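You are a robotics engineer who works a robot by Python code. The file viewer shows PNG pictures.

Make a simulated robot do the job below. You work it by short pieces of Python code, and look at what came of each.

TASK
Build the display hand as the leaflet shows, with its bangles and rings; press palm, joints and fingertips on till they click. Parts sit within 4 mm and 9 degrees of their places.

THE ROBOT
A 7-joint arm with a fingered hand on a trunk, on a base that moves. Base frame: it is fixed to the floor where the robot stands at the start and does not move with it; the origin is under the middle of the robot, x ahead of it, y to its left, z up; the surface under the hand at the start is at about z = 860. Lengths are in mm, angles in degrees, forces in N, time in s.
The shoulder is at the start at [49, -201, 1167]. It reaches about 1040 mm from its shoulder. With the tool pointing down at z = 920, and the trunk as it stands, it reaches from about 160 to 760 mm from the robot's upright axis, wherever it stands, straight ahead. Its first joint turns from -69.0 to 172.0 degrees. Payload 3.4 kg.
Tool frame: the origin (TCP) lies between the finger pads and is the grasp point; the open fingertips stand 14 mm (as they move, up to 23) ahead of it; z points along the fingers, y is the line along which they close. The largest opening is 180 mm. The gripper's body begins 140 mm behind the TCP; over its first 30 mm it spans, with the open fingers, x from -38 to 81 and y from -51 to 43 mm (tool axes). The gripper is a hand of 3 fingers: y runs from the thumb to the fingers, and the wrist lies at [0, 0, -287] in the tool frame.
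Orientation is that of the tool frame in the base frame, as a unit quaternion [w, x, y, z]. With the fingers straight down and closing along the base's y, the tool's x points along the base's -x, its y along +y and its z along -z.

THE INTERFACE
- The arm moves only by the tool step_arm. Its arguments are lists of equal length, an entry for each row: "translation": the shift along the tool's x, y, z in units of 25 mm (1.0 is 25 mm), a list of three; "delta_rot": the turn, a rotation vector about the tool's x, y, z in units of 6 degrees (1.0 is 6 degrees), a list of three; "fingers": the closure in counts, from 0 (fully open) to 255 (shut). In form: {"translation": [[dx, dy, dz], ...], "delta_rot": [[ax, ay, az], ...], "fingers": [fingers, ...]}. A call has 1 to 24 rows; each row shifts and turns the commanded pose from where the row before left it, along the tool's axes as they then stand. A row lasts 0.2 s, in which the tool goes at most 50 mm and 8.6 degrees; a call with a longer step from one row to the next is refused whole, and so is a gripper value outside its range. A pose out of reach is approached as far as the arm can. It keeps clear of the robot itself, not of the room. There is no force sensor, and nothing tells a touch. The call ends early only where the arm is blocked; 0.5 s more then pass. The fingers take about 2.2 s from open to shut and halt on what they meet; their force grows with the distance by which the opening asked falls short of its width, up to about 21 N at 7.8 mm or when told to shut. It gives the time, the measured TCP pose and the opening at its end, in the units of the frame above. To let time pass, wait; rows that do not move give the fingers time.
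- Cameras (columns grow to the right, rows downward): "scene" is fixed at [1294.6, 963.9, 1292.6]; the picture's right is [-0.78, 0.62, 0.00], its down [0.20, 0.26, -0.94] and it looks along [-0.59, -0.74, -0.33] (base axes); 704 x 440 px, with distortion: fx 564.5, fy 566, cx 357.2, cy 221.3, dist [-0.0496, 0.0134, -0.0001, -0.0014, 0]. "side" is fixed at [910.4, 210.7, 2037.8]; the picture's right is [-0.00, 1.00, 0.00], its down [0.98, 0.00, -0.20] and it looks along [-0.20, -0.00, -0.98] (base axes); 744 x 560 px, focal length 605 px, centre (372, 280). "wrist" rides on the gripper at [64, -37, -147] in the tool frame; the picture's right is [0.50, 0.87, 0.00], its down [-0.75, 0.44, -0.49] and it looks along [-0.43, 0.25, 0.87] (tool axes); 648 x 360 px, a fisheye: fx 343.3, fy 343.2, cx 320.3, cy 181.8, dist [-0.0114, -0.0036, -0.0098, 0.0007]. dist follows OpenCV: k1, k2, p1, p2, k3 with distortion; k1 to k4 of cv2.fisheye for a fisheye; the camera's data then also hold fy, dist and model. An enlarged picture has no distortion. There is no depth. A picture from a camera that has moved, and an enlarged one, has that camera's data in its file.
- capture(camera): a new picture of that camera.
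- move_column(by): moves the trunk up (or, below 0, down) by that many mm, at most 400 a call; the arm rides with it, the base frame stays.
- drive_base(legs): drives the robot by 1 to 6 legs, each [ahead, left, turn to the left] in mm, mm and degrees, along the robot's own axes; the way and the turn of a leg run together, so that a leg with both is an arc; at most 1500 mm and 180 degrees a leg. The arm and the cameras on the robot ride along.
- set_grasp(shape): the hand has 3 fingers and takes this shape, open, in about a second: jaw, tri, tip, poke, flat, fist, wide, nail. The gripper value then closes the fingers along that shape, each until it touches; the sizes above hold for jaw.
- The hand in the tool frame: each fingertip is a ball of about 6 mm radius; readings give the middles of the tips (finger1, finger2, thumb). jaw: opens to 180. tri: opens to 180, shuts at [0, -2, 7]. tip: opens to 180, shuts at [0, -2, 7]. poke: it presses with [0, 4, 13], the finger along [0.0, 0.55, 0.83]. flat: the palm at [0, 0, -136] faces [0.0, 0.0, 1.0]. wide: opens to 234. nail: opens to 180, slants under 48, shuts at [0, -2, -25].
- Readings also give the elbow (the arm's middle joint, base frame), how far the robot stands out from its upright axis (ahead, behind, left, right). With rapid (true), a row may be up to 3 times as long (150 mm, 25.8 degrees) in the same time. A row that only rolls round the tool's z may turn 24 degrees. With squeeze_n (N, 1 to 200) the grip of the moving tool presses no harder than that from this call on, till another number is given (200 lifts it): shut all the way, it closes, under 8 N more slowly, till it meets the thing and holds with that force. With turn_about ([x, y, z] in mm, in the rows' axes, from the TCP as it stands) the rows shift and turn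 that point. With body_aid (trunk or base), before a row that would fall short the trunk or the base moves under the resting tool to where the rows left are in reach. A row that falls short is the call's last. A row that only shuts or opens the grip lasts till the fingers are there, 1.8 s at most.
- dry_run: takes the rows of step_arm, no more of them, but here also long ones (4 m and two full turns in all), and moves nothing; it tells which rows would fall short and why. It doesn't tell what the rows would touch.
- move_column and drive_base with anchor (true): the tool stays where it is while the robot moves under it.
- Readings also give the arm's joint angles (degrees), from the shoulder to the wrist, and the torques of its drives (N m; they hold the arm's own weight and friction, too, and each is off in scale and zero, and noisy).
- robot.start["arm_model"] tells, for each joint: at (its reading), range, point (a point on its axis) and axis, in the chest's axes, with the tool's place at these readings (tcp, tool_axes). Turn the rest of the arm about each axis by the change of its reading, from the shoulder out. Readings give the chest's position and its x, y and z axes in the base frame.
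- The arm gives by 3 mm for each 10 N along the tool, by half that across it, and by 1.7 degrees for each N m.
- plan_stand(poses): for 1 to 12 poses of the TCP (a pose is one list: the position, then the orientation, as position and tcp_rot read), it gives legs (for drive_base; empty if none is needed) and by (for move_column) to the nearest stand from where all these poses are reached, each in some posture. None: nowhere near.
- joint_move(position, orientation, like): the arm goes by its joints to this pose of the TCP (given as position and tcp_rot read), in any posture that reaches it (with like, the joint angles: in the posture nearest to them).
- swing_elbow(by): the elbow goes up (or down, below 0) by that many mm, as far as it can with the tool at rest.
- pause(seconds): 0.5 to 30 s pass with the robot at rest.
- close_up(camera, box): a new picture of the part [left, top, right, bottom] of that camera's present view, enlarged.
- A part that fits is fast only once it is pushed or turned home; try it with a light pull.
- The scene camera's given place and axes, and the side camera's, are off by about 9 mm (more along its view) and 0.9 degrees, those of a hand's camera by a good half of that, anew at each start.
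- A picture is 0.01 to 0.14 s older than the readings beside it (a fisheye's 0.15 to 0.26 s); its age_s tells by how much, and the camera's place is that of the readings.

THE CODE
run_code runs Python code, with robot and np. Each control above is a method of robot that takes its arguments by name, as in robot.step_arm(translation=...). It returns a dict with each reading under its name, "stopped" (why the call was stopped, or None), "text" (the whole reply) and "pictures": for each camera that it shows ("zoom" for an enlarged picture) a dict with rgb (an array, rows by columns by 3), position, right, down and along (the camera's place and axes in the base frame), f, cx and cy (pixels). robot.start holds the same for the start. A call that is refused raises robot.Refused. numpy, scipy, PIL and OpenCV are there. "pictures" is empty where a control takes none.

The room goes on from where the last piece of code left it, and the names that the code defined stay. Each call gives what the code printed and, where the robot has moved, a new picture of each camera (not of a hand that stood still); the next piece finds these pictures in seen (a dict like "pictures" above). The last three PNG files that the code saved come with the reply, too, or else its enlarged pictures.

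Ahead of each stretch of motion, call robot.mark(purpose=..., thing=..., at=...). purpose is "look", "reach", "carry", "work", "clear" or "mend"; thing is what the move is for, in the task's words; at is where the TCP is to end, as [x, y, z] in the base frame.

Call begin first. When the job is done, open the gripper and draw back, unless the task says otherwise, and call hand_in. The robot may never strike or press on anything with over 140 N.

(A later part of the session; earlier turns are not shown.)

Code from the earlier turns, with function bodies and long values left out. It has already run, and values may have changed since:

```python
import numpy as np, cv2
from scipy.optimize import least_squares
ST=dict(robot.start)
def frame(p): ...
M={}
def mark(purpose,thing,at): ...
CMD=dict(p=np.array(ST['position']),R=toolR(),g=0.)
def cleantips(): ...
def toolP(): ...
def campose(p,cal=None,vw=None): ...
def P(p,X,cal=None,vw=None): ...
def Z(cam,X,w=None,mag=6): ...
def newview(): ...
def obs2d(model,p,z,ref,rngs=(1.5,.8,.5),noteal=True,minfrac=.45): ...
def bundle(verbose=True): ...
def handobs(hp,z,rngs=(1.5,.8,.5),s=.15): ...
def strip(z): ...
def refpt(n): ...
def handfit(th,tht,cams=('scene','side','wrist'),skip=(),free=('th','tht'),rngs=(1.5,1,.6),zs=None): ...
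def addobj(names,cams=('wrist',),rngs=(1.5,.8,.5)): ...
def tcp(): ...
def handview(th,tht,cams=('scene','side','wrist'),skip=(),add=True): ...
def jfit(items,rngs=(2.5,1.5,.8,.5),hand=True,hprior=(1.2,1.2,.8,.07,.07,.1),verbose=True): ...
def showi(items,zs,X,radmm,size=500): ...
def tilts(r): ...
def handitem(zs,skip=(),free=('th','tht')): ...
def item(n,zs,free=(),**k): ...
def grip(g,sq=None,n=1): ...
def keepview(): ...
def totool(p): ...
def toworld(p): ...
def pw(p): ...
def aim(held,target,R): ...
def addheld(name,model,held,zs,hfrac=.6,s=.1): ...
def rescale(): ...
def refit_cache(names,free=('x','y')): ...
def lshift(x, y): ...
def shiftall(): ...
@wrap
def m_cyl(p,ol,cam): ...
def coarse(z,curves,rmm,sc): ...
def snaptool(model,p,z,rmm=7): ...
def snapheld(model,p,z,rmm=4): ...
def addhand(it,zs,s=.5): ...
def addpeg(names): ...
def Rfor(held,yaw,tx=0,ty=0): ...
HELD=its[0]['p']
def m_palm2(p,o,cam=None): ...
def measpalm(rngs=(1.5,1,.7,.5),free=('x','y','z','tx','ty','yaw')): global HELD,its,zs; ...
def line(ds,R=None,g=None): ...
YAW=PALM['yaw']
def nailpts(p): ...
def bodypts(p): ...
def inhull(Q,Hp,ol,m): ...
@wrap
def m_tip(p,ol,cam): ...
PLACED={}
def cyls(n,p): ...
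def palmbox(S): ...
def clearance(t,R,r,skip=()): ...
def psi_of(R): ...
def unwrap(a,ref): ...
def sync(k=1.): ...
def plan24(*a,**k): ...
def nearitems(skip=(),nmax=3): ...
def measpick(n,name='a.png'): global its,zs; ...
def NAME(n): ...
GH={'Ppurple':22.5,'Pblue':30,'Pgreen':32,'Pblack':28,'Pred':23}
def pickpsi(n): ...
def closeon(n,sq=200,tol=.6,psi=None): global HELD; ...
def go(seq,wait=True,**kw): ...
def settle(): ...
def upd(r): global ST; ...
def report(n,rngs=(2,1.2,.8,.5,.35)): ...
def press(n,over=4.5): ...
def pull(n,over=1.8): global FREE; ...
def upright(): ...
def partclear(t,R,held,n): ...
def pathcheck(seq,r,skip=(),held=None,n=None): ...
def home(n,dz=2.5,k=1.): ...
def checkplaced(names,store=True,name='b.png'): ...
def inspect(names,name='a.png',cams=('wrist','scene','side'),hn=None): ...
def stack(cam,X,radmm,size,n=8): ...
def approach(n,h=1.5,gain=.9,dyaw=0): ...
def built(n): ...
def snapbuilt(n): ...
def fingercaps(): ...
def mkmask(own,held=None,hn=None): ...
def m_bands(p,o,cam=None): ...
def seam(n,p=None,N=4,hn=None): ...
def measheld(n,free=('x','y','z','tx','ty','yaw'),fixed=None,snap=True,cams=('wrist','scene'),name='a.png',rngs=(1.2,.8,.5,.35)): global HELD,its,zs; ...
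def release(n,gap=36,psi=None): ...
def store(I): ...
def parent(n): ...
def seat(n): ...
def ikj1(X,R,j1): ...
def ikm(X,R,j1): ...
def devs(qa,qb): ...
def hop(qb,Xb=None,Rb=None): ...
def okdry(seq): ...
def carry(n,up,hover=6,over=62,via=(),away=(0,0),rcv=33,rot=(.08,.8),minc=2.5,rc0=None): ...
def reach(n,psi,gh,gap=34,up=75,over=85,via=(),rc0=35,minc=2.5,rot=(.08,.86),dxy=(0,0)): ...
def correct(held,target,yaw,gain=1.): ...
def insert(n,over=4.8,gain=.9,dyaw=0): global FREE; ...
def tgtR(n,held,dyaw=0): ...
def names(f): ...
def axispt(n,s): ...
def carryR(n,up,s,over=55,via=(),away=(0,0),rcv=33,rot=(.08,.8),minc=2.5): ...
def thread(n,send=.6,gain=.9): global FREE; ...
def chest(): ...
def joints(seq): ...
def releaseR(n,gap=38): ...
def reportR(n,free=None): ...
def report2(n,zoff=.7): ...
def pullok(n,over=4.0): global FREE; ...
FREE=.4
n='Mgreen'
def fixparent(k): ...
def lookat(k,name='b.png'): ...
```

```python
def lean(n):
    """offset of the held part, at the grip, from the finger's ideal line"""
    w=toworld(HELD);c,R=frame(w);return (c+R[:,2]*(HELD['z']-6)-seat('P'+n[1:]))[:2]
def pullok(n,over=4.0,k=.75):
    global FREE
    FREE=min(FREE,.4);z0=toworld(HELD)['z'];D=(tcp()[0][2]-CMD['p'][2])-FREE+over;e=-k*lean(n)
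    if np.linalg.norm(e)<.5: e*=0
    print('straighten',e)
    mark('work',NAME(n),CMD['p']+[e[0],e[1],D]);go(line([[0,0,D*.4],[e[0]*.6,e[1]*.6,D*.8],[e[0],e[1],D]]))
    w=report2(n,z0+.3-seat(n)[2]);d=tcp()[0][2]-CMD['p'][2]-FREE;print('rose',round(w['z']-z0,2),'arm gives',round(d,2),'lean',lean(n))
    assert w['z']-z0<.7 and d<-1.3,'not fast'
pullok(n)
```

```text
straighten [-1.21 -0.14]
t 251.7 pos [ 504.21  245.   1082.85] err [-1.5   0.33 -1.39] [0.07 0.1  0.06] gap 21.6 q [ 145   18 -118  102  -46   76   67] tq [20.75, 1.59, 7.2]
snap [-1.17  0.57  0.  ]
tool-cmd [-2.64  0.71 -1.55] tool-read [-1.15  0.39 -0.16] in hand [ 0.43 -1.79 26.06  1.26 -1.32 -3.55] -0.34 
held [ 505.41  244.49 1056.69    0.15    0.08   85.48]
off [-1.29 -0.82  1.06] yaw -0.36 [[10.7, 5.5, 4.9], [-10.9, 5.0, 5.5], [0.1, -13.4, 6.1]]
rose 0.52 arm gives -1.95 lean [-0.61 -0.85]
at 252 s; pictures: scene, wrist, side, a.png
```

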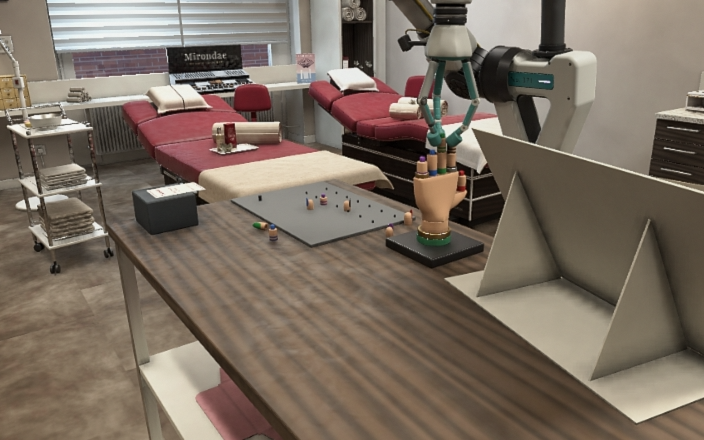

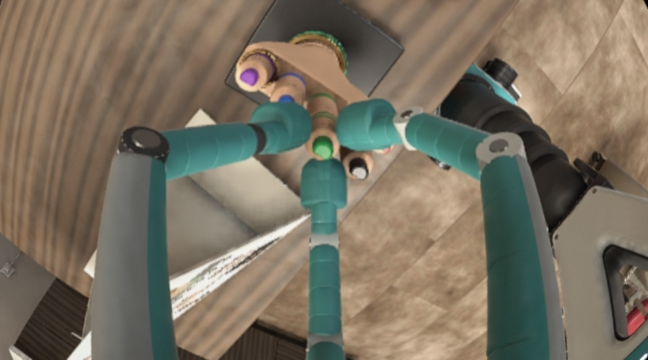

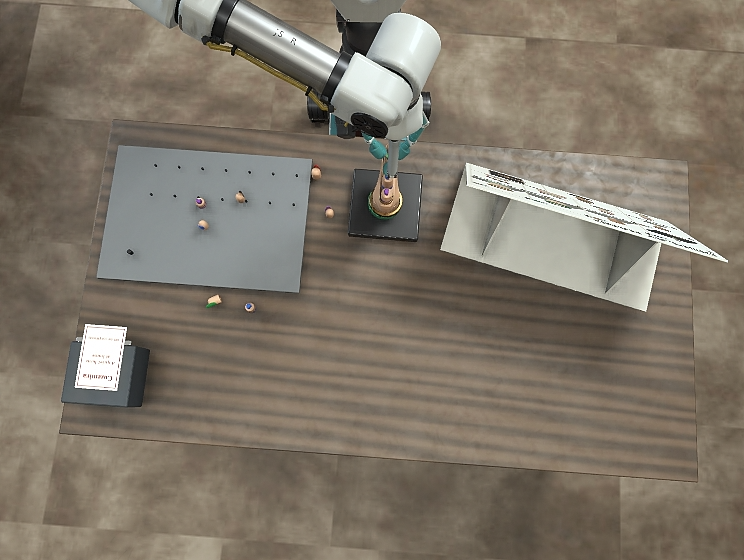

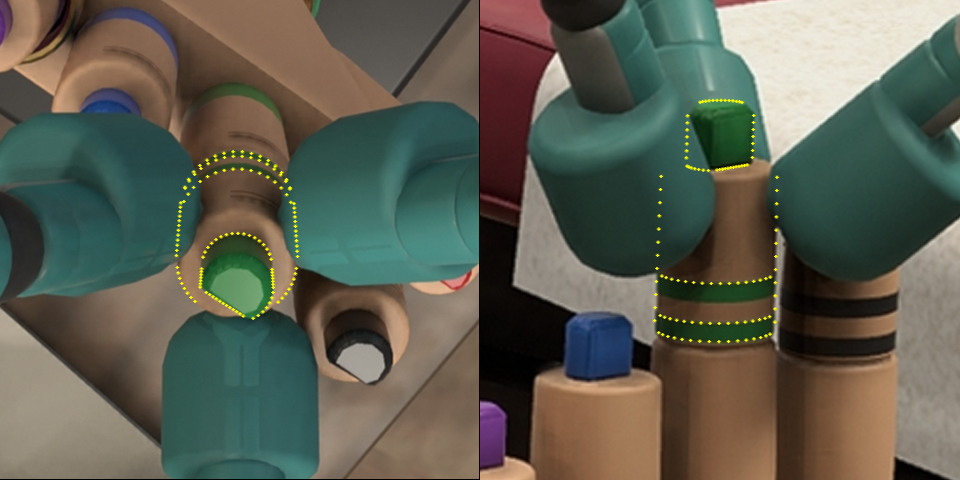

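```python
def pullok(n,over=4.0,k=.7):
    global FREE
    FREE=min(FREE,.4);z0=toworld(HELD)['z'];D=(tcp()[0][2]-CMD['p'][2])-FREE+over;e=-k*(lean(n)+[-.5,-.6])
    if np.linalg.norm(e)<.5: e*=0
    print('straighten',e)
    mark('work',NAME(n),CMD['p']+[e[0],e[1],D]);go(line([[0,0,D*.4],[e[0]*.6,e[1]*.6,D*.8],[e[0],e[1],D]]))
    w=report2(n,z0+.3-seat(n)[2]);d=tcp()[0][2]-CMD['p'][2]-FREE;print('rose',round(w['z']-z0,2),'arm gives',round(d,2),'lean',lean(n))
    assert w['z']-z0<.7 and d<-1.3,'not fast'
release(n,gap=34)
n='Mblue'
reach(n,pickpsi(n),GH[n],gap=34,up=62,over=85,rc0=30,dxy=(0,1))
measpick(n)
lookat('Mgreen');lookat('Mblack')
```

```text
t 253.5 pos [ 506.17  243.69 1085.07] err [-1.42 -0.26  0.77] [0.1  0.11 0.04] gap 34.6 q [ 145   18 -118  102  -46   76   67] tq [18.24, 0.47, 5.89]
rows 17
path clearance {'Pblue': (13.6, 10.2), 'Mblack': (8.3, 5.5), 'Mgreen': (6.2, 8.0), 'Mblue': (7.5, 9.2)} (99, None)
t 257.9 pos [731.75 -15.87 887.55] err [ 0.23 -0.28  1.71] [ 0.3  -0.14  0.15] gap 34.1 q [ 115   39 -123   75  -70   75   63] tq [25.07, -3.79, 7.83]
snap [-0.04 -0.97  0.  ]
tool [731.58 -16.75 887.37] -cmd [ 0.06 -1.15  1.54] [ 0.29 -0.14  0.15] -read [-0.17 -0.87 -0.17 -0.    0.    0.  ]
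  Mblue {} ['wr 133/137 0.07']
  Mblue {'yaw': 51.71} ['wr 137/138 0.07']
part in tool [ 0.06  0.11 27.13] tips [[20.2, 11.7, 7.6], [-20.7, 12.2, 7.7], [-0.1, -22.1, 7.4]]
  Mgreen {'x': 506.36, 'y': 244.34, 'z': 1056.84, 'tx': 0.16, 'ty': 1.54, 'yaw': 87.17} ['sc 115/118 0.04', 'si 126/131 0.06']
Mgreen off [-0.33 -0.97  1.21]
Pgreen leans [1.48 0.61]
  Mblack {'x': 482.22, 'y': 248.26, 'z': 1051.59, 'tx': -0.94, 'ty': -0.49, 'yaw': 88.12} ['sc 104/118 0.09', 'si 98/132 0.08']
Mblack off [ 0.1  -0.01  1.03]
Pblack leans [-1.68  0.41]
at 258 s; pictures: scene, wrist, side, a.png, b.png
```

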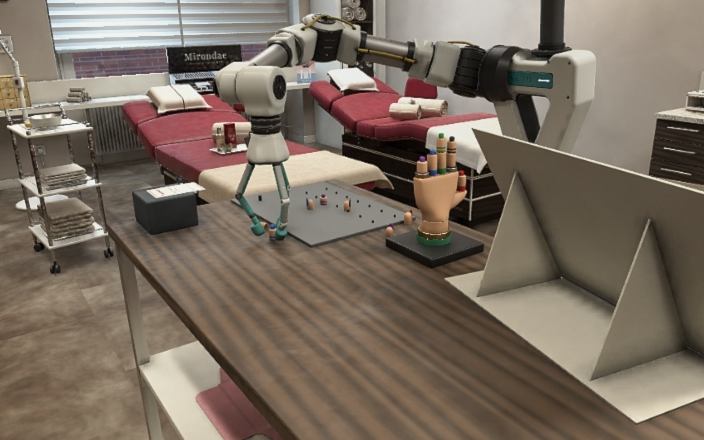

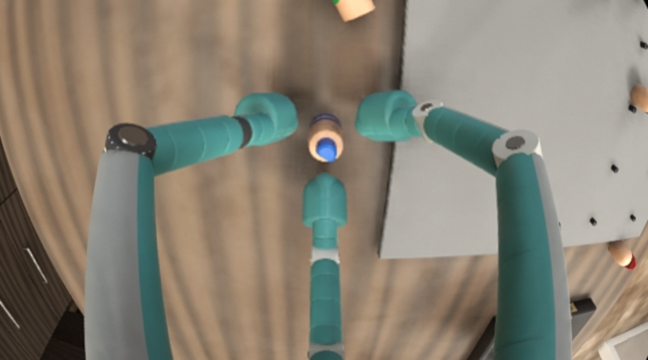

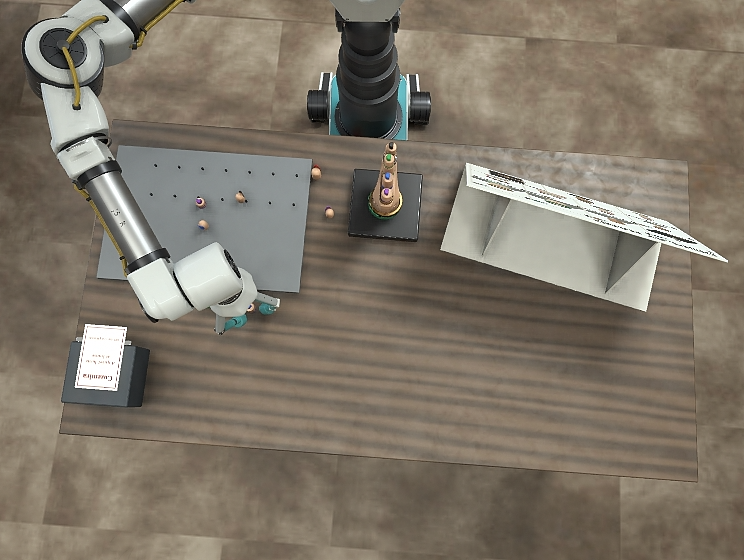

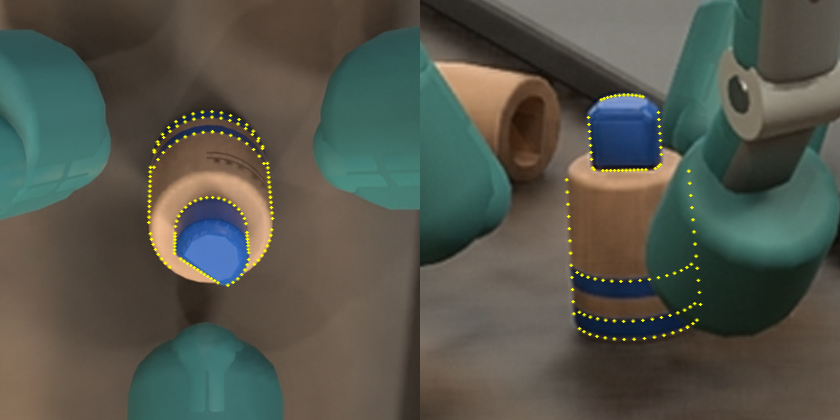

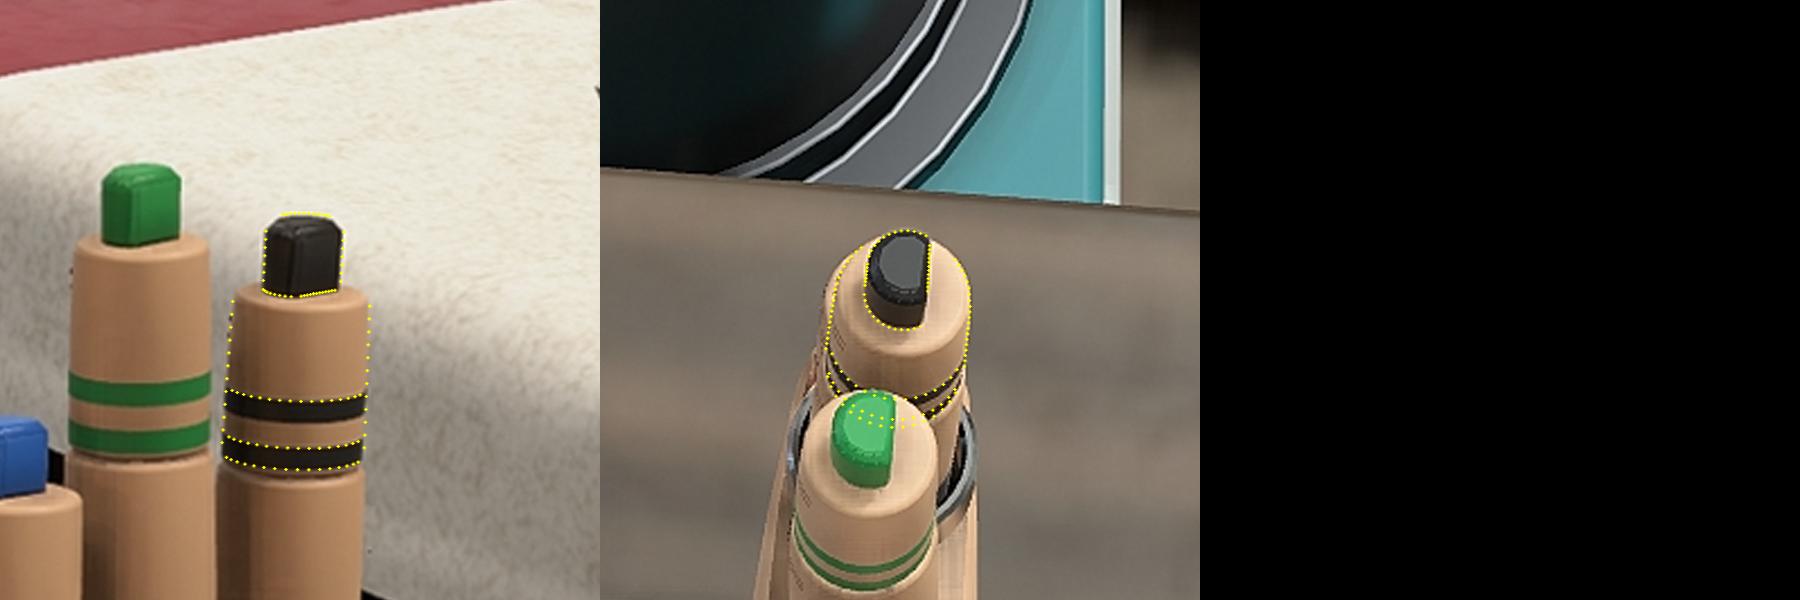

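```python
closeon(n,sq=11)
w=measheld(n,fixed=lambda zs:nearitems([n],1),name='b.png')
assert abs(w['tx'])<4 and abs(w['ty'])<4 and abs(w['z']-M[n]['z'])<2
w=carry(n,90,hover=6,over=55,via=[np.array([600,150,1125.])],away=(2,-1.))
```

```text
shift [ 0.    0.   -1.54]
t 260.5 pos [731.47 -16.41 886.11] err [-0.05 -0.81  1.81] [ 0.23 -0.19  0.22] gap 16.7 q [ 115   39 -123   75  -70   75   63] tq [24.75, -4.15, 7.77]
[[11.9, 5.5, 4.9], [-9.2, 5.6, 5.4], [-0.2, -13.5, 6.5]]
snapheld [ 0.33 -1.13 -0.  ]
tool-cmd [-0.04 -1.65  1.74] tool-read [ 0.   -0.84 -0.07] in hand [ 0.38 -1.29 25.17 -0.09 -0.21 -7.41] -0.34 
held [732.42 -18.17 860.87   0.11  -0.2   44.3 ]
rows 18 psi 98
path clearance {'Mgreen': (3.2, -1.5), 'Pgreen': (19.3, 13.9)} (6.2, 'Mgreen')
t 265.0 pos [ 529.57  243.9  1093.69] err [-0.2   1.39  0.14] [ 0.36  0.09 -0.06] gap 17.0 q [ 133   21 -105   96  -55   86   61] tq [20.31, -1.01, 7.2]
snap [-1.12  0.38  0.  ]
snapheld [-0.35 -0.37  0.  ]
tool-cmd [-1.53  2.   -0.6 ] tool-read [-1.33  0.61 -0.75] in hand [ 0.73 -1.74 23.4   0.19  0.09 -8.88] -0.25 
held [ 529.99  244.21 1069.54    0.02    0.35   84.32]
off [ 0.93  0.85 16.16] yaw -1.52 [[9.7, 5.9, 5.2], [-9.2, 5.6, 5.4], [-0.2, -13.5, 6.5]]
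at 265 s; pictures: scene, wrist, side, b.png, a.png
```

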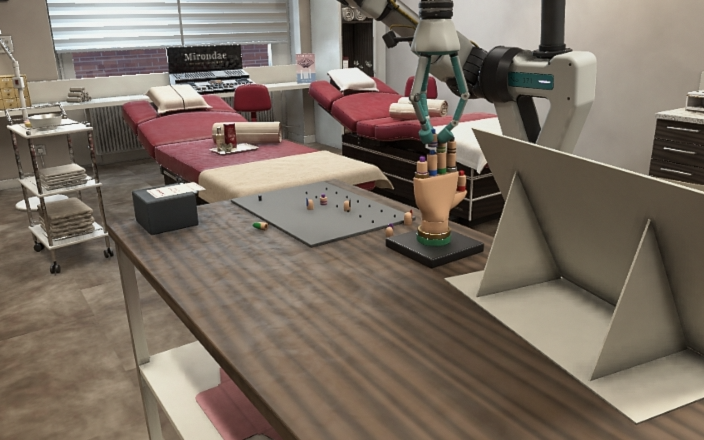

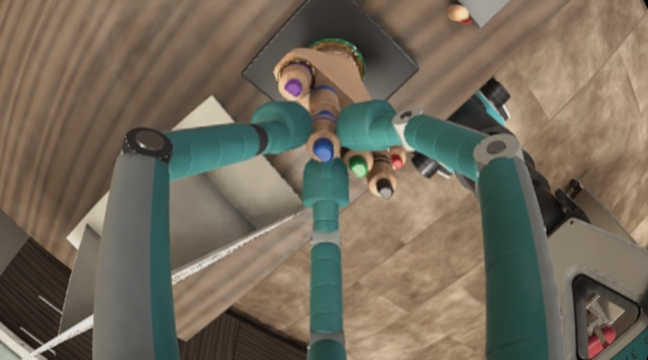

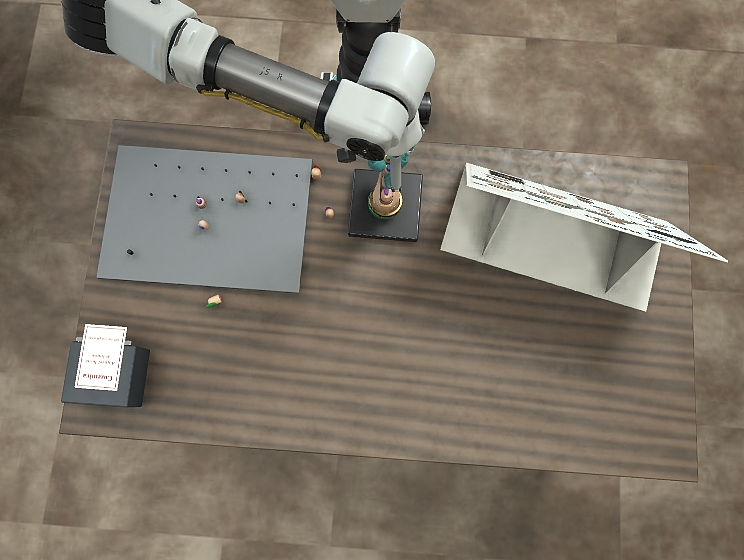

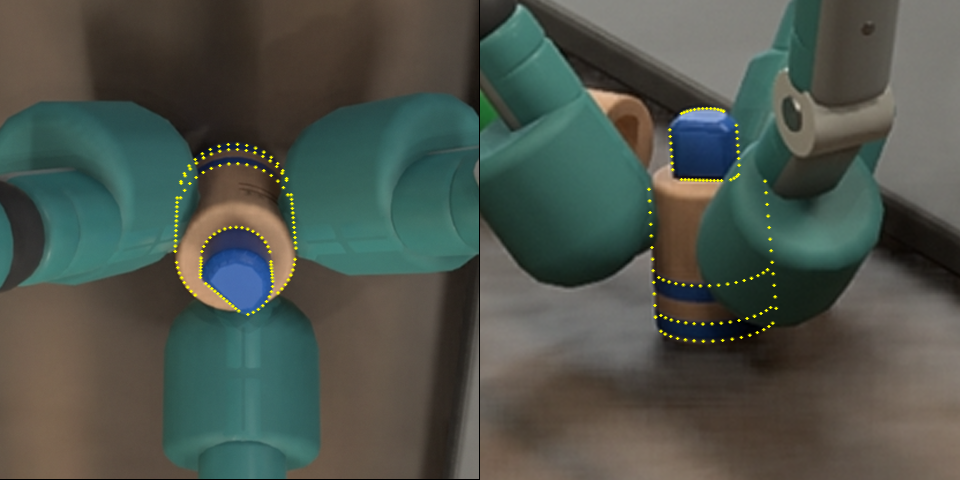

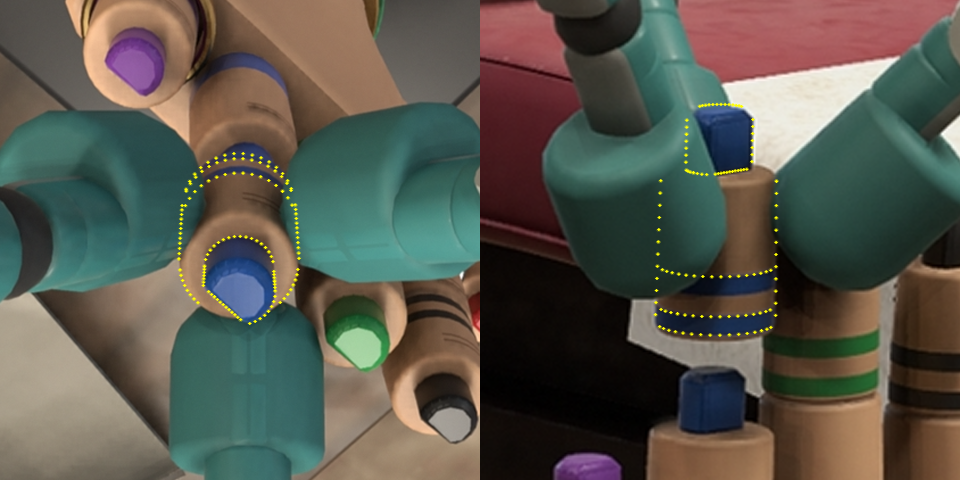

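```python
t,R=tcp();e=seat(n)-frame(w)[0]
for dz in [-6,-10,-15.5]:
    print(clearance(t+[e[0],e[1],dz],R,13.5,[n]),partclear(t+[e[0],e[1],dz],R,HELD,n))
B=np.array([t+R@np.array(f) for f in ST['fingertips']])+[e[0],e[1],-15.5];g=PLACED['Mgreen'];print(B,np.hypot(B[:,0]-g['x']-.4,B[:,1]-g['y'])-8.75-6)
```

```text
{'Pblue': (12.8, 11.9), 'Pgreen': (13.1, 8.3), 'Mgreen': (0.7, -2.7)} (4.1, 'Pblue')
{'Ppurple': (19.3, 13.7), 'Pblue': (9.2, 8.8), 'Pgreen': (10.0, 5.5), 'Mblack': (21.5, 14.3), 'Mgreen': (0.8, -2.7)} (3.9, 'Pblue')
{'Ppurple': (14.2, 8.2), 'Pblue': (4.7, 5.4), 'Pgreen': (6.7, 2.7), 'Mblack': (19.9, 13.3), 'Mgreen': (0.9, -2.6)} (0.4, 'Pblue')
[[ 522.81  233.26 1072.19]
 [ 520.45  252.02 1072.13]
 [ 540.62  245.8  1070.92]] [ 4.75  0.94 19.14]
at 265 s; pictures: none, as the robot has not moved
```

```python
w=insert(n,over=4.6,gain=.55,dyaw=-1.5)
```

```text
t 268.3 pos [ 530.07  243.21 1078.06] err [0.96 1.16 5.28] [0.24 0.02 0.07] gap 17.5 q [ 132   21 -106   98  -57   84   62] tq [17.83, -1.17, 5.41]
snap [-1.91  0.93  0.  ]
snapheld [-0.19 -0.12  0.  ]
tool-cmd [-1.08  2.3   4.14] tool-read [-2.03  1.14 -1.14] in hand [ 0.93 -1.76 22.76  0.45  1.11 -8.6 ] -0.25 
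held [ 530.    243.78 1054.17   -1.15    0.15   84.67]
off [0.94 0.43 0.78] yaw -1.17 [[9.7, 5.9, 5.2], [-9.4, 5.2, 5.8], [-0.2, -13.5, 6.5]]
at 268 s; pictures: scene, wrist, side, a.png
```

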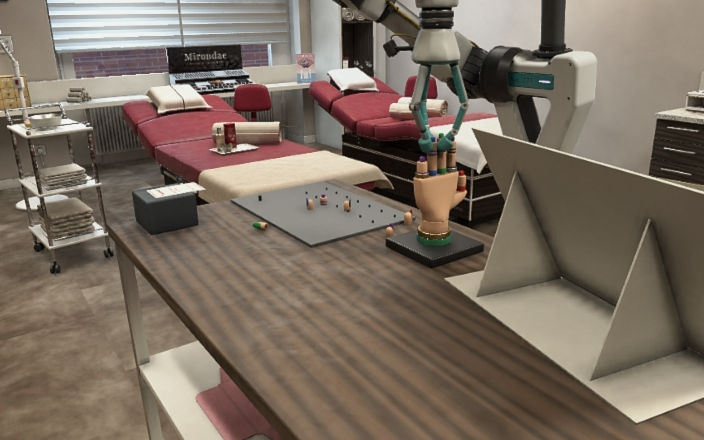

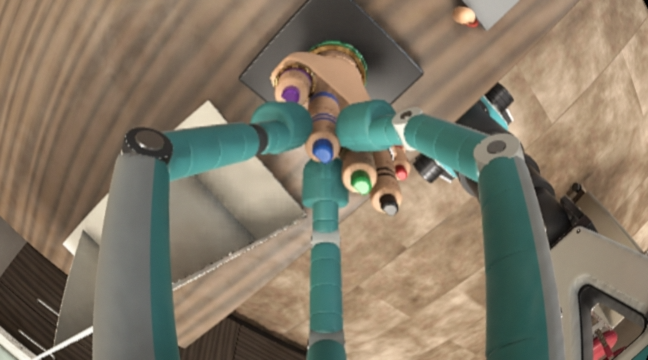

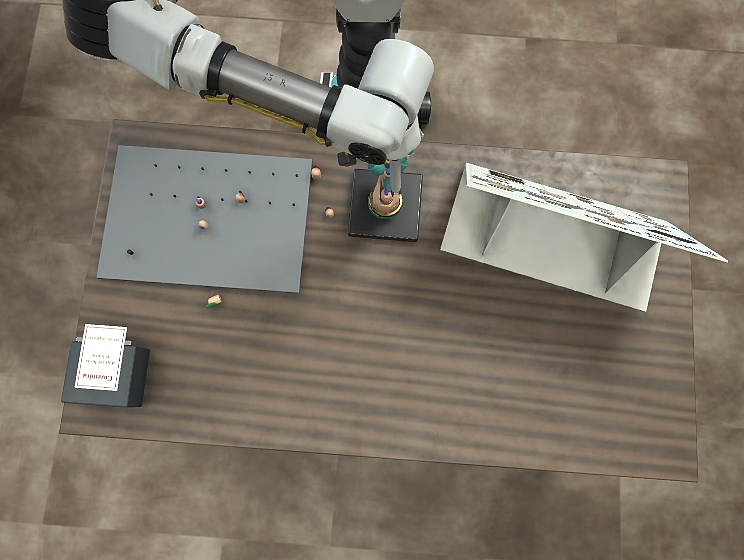

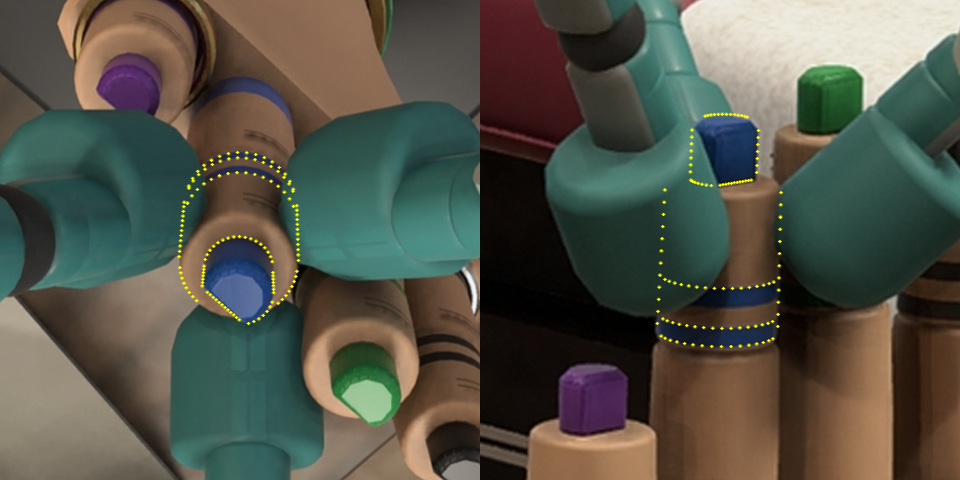

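```python
pullok(n,over=3.6)
```

```text
straighten [0. 0.]
t 269.7 pos [ 527.98  242.8  1080.01] err [-1.14  0.75 -1.11] [0.2  0.1  0.06] gap 17.0 q [ 132   21 -106   98  -56   85   62] tq [22.85, 0.5, 9.01]
snap [-0.17  0.49  0.  ]
tool-cmd [-1.41  1.16 -1.26] tool-read [-0.28  0.41 -0.15] in hand [ 0.44 -1.66 25.24  0.52  0.22 -7.85] -0.25 
held [ 529.46  243.1  1054.63   -0.34    0.36   85.44]
off [ 0.4  -0.25  1.24] yaw -0.4 [[10.3, 5.9, 5.4], [-9.4, 5.2, 5.8], [0.5, -13.8, 6.8]]
rose 0.46 arm gives -0.66 lean [-0.51 -0.32]
Traceback (most recent call last):
  File "code125", line 1, in <module>
    pullok(n,over=3.6)
    ~~~~~~^^^^^^^^^^^^
  File "code121", line 8, in pullok
    assert w['z']-z0<.7 and d<-1.3,'not fast'
           ^^^^^^^^^^^^^^^^^^^^^^^
AssertionError: not fast
at 270 s; pictures: scene, wrist, side, a.png
```

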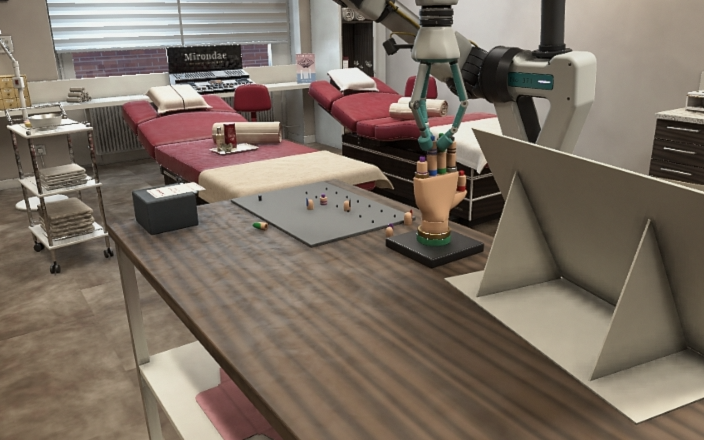

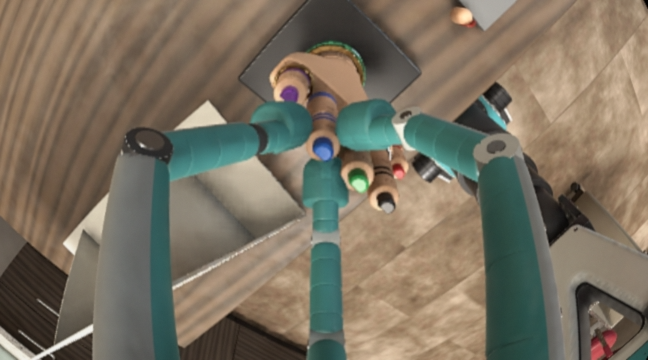

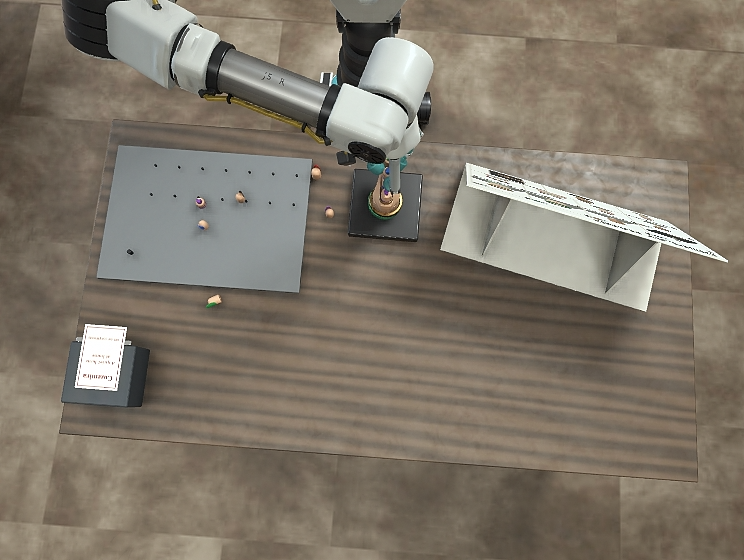

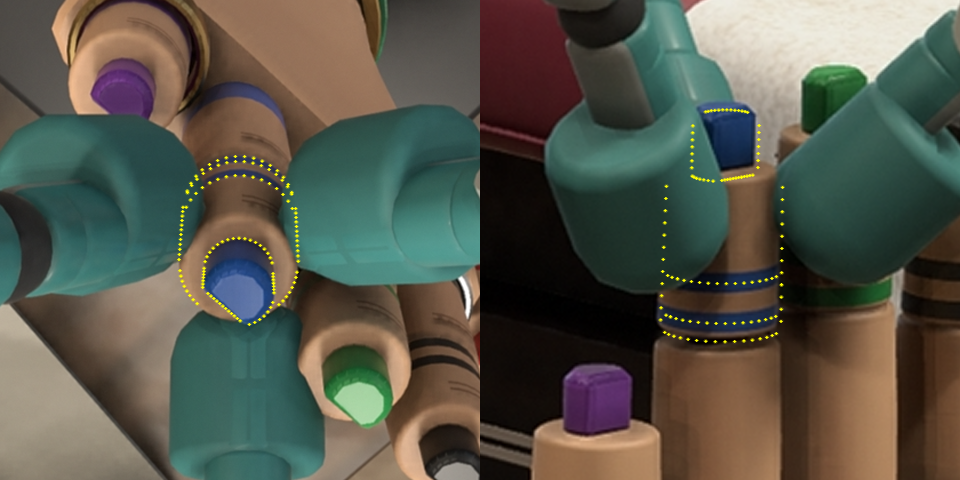

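```python
HELD.update(z=23.3,x=.7,y=-1.7,tx=.4,ty=.3,yaw=-8.3,ws=0)
mark('mend',NAME(n),CMD['p']+[0,0,9]);go(line([[.1,0,2.5],[.3,0,6.5],[.4,0,9]]))
w=report(n)
I=inspect(['Pblue'],name='b.png',cams=('wrist','scene'),hn=n)
```

```text
t 271.2 pos [ 529.42  242.03 1092.19] err [-0.09 -0.02  2.07] [ 0.09  0.04 -0.07] gap 16.9 q [ 134   20 -106   97  -55   86   61] tq [19.79, -0.87, 7.14]
snap [-1.07  1.36  0.  ]
snapheld [ 0.08 -0.28  0.  ]
tool-cmd [-1.38  1.58  1.09] tool-read [-1.29  1.61 -0.97] in hand [ 0.95 -1.78 23.47  0.61  0.64 -7.31] -0.06 
held [ 530.11  242.99 1067.75   -0.84    0.36   85.9 ]
off [ 1.05 -0.36 14.37] yaw 0.06 [[10.3, 5.9, 5.4], [-9.4, 5.2, 5.8], [0.5, -13.8, 6.8]]
  Pblue {'x': 530.0, 'y': 243.75, 'z': 1016.22, 'tx': 1.45, 'ty': -0.29, 'yaw': 81.9} ['wr 53/123 0.06', 'sc 78/102 0.08']
Pblue off [-0.09  0.21  2.06]
at 271 s; pictures: scene, wrist, side, a.png, b.png
```

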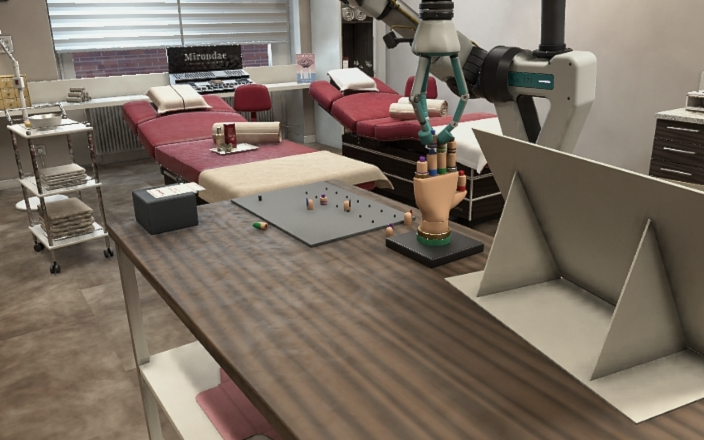

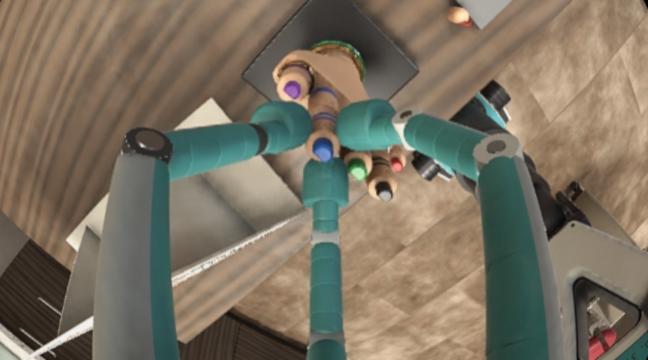

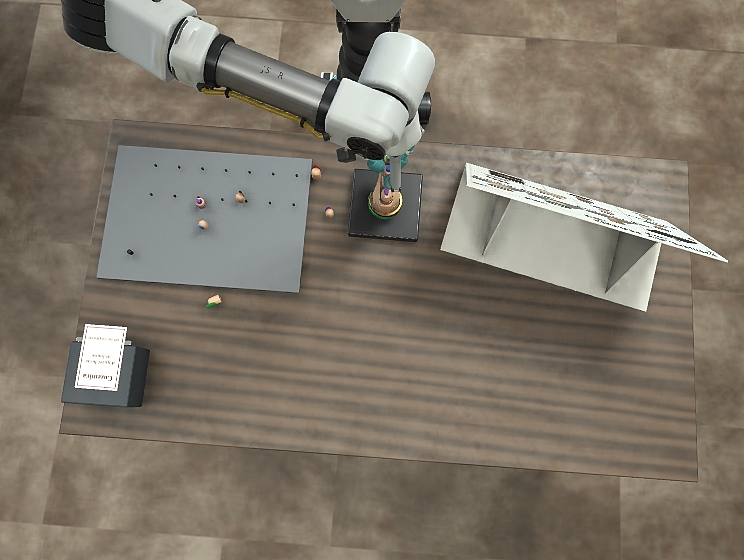

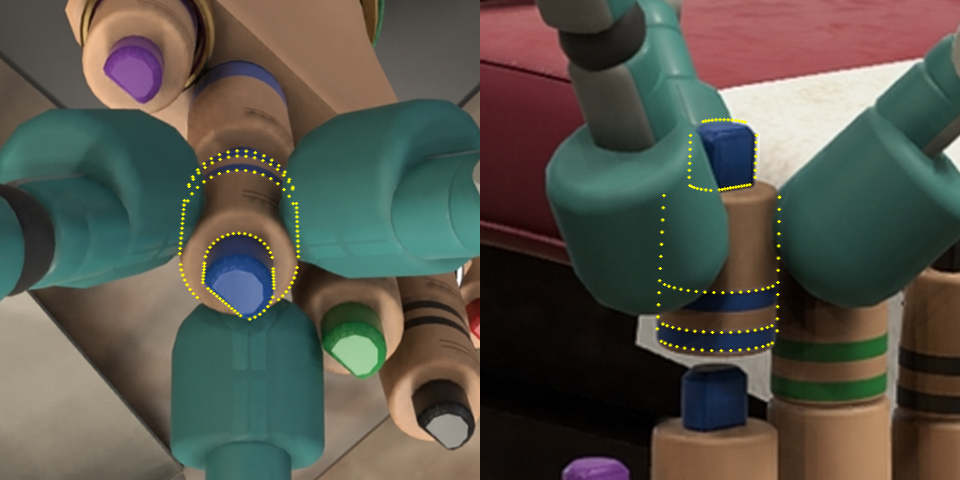

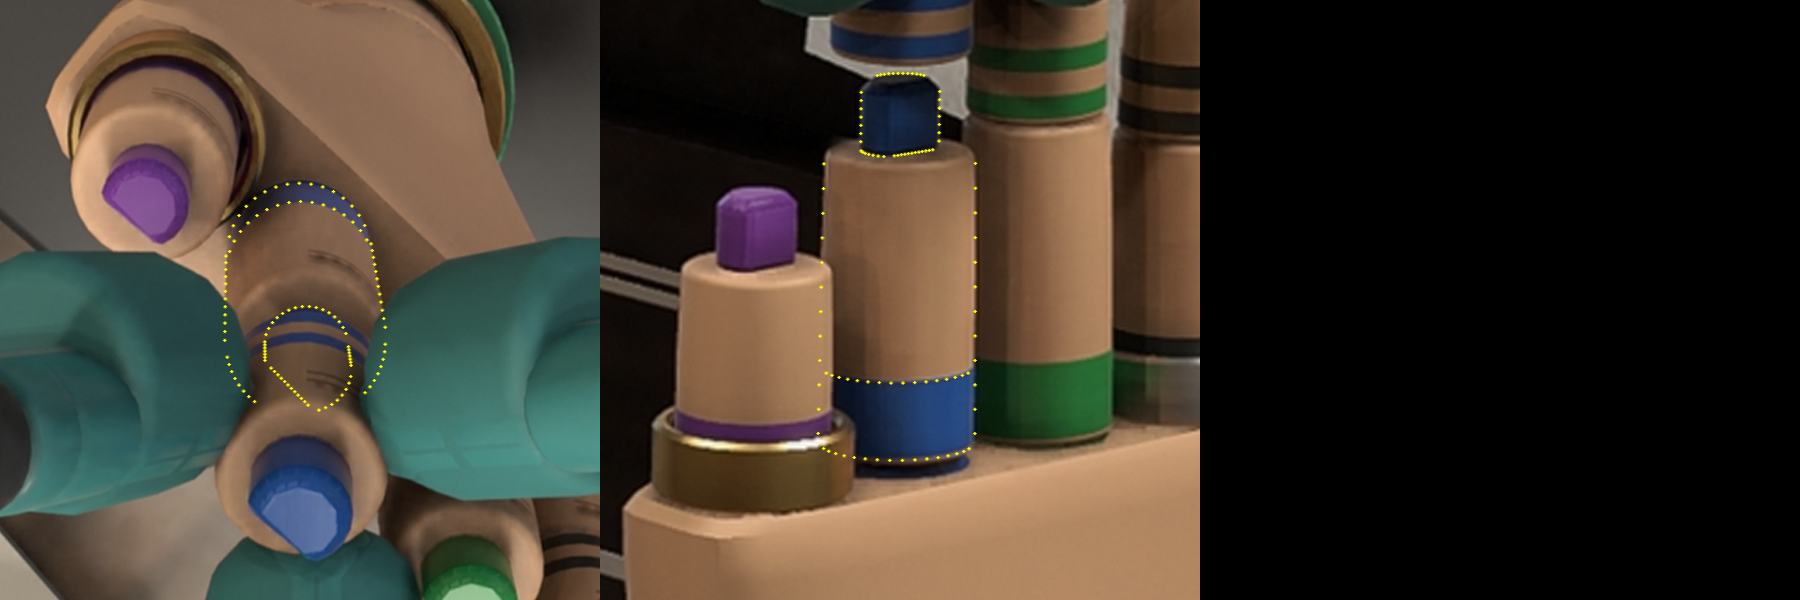

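```python
PLACED['Pblue'].update(x=530.0,y=243.7,z=1015.1,tx=1.3,ty=-.3,yaw=84.5)
w=insert(n,over=7.0,gain=.9,dyaw=-1.5)
I=inspect(['Pblue'],name='b.png',cams=('scene',),hn=n);print(seam('Pblue',PLACED['Pblue']),seam('Pgreen',PLACED['Pgreen']))
```

```text
t 274.1 pos [ 528.02  243.55 1075.84] err [-1.08  1.93  7.24] [0.17 0.09 0.01] gap 19.4 q [ 132   21 -106   98  -57   83   64] tq [15.0, -2.5, 2.88]
snap [-0.31  0.05  0.  ]
snapheld [-0.6   0.47  0.  ]
tool-cmd [-1.69  2.19  6.54] tool-read [-0.61  0.26 -0.69] in hand [ 0.69 -2.15 21.75 -0.3   0.18 -9.24] -0.12 
held [ 529.83  243.74 1053.41    0.52   -0.84   82.45]
off [0.03 0.91 0.18] yaw -3.39 [[9.7, 6.7, 5.5], [-9.4, 5.2, 5.8], [0.4, -14.2, 6.3]]
  Pblue {'x': 531.68, 'y': 245.14, 'z': 1015.7, 'tx': -1.08, 'ty': 0.88, 'yaw': 97.08} ['sc 43/104 0.05']
Pblue off [1.59 1.6  1.54]
[0.59 0.7  0.59 0.64] [0.95 0.99 0.96 1.01]
at 274 s; pictures: scene, wrist, side, a.png, b.png
```

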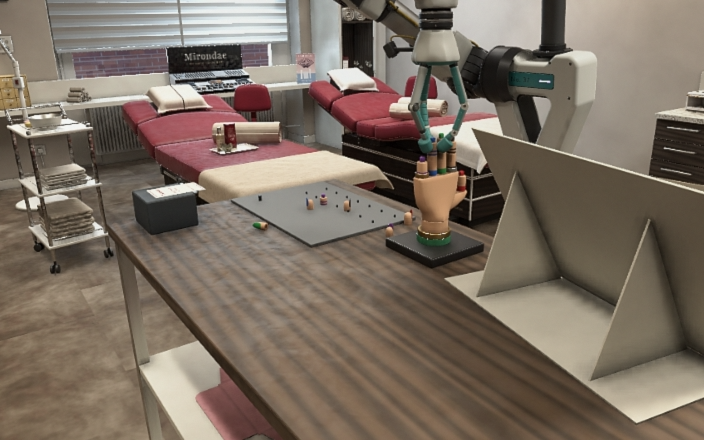

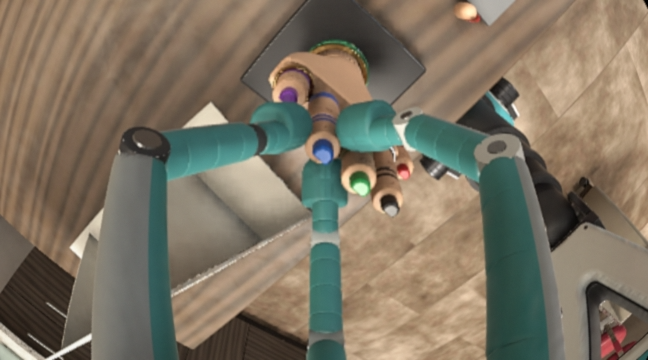

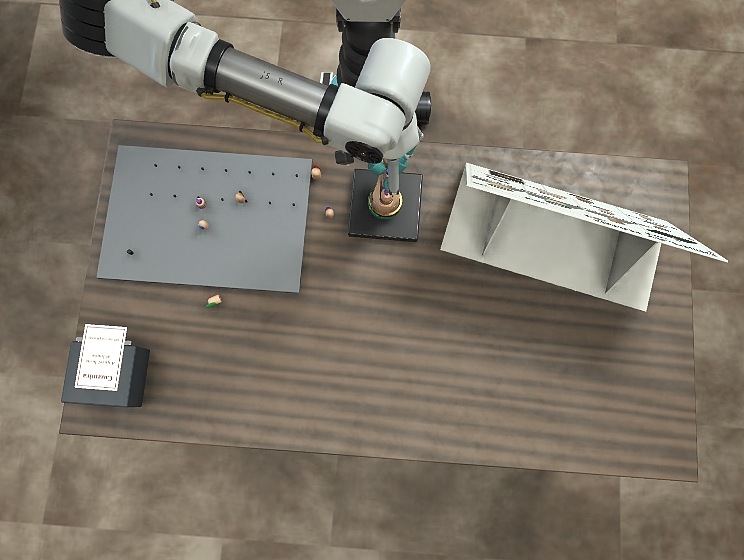

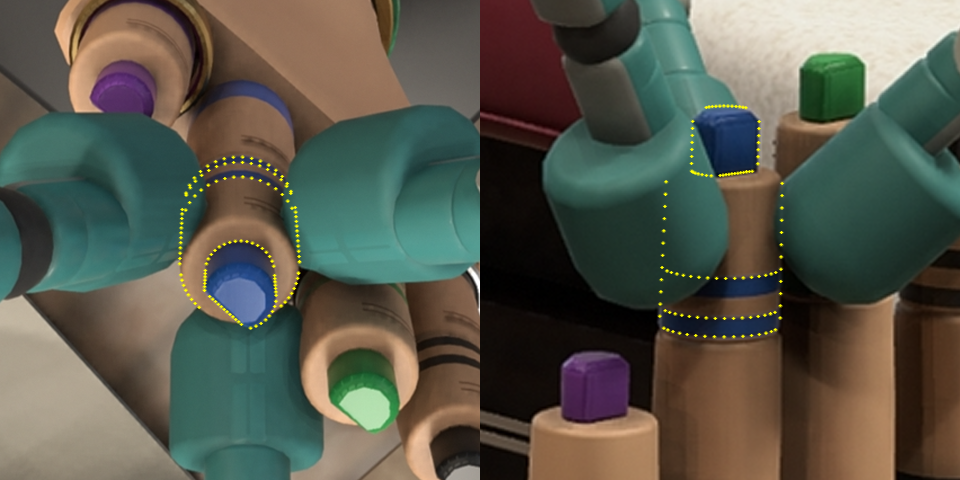

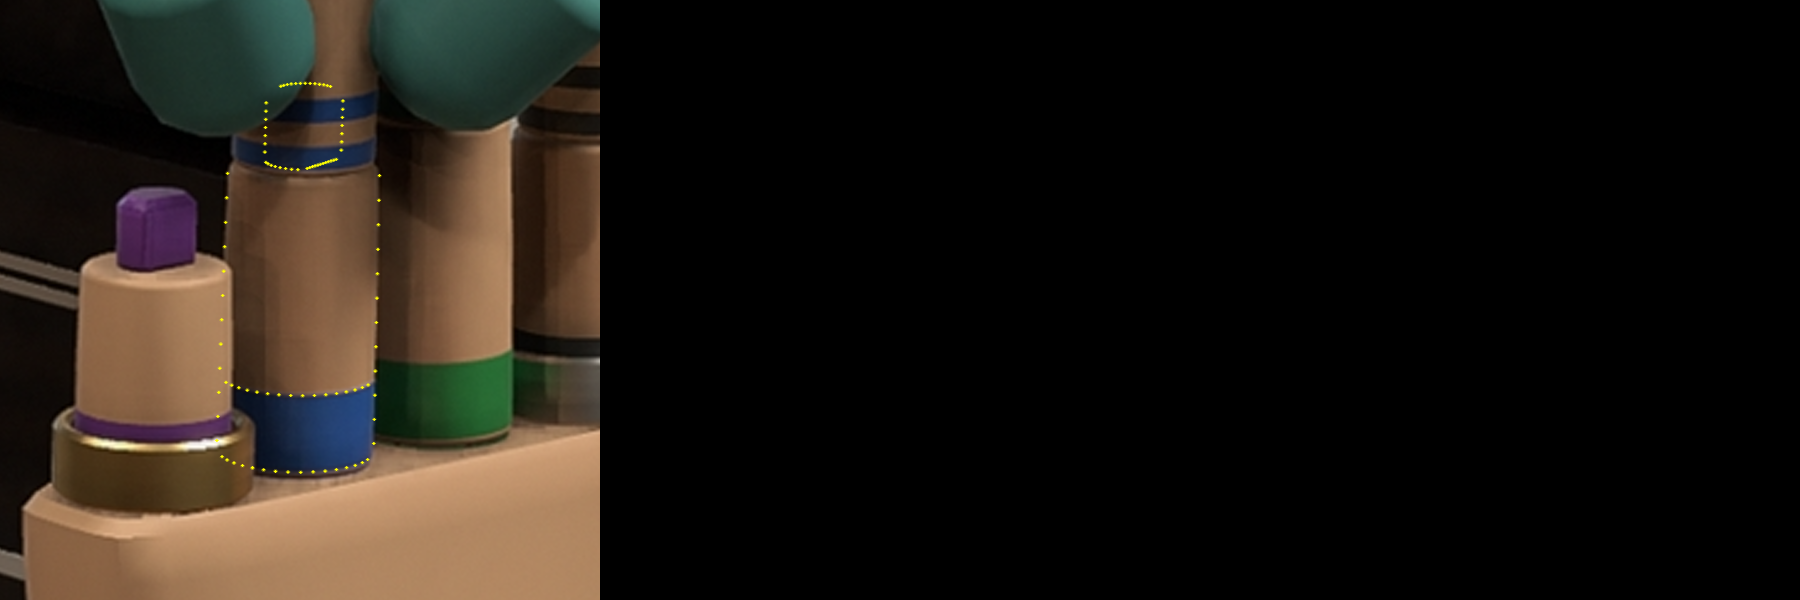

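```python
def pullok(n,over=4.0,k=.7):
    global FREE
    FREE=min(FREE,.4);z0=toworld(HELD)['z'];h0=HELD['z'];D=(tcp()[0][2]-CMD['p'][2])-FREE+over;e=-k*(lean(n)+[-.5,-.6])
    if np.linalg.norm(e)<.5: e*=0
    print('straighten',e)
    mark('work',NAME(n),CMD['p']+[e[0],e[1],D]);go(line([[0,0,D*.4],[e[0]*.6,e[1]*.6,D*.8],[e[0],e[1],D]]))
    HELD['z']=h0+1.8;snapbuilt(n)
    w=measheld(n,fixed=built(n),rngs=(1.4,1.0,.6,.35),snap=False);print('off',frame(w)[0]-seat(n),'yaw',round(w['yaw']-YAW,2))
    d=tcp()[0][2]-CMD['p'][2]-FREE;k='P'+n[1:];print('rose',round(w['z']-z0,2),'arm gives',round(d,2),'lean',lean(n),'base seam',seam(k,PLACED[k],2))
    assert w['z']-z0<1.0 and d<-1.3,'not fast'
pullok(n)
```

```text
straighten [0.7  0.38]
t 275.5 pos [ 529.93  243.08 1078.52] err [ 0.14  1.08 -0.22] [0.02 0.12 0.09] gap 18.6 q [ 133   21 -106   98  -56   84   64] tq [23.03, 0.0, 9.3]
snap [-0.7   0.11  0.  ]
tool-cmd [-0.82  1.39 -0.89] tool-read [-0.96  0.3  -0.67] in hand [ 0.74 -2.05 23.58 -0.16 -0.09 -9.77] -0.12 
held [ 531.29  243.21 1054.29    0.61   -0.64   81.94]
off [1.49 0.38 1.05] yaw -3.9
rose 0.87 arm gives -1.29 lean [ 1.   -0.51] base seam [0.85 0.92]
Traceback (most recent call last):
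  File "code128", line 11, in <module>
    pullok(n)
    ~~~~~~^^^
  File "code128", line 10, in pullok
    assert w['z']-z0<1.0 and d<-1.3,'not fast'
           ^^^^^^^^^^^^^^^^^^^^^^^^
AssertionError: not fast
at 275 s; pictures: scene, wrist, side, a.png
```

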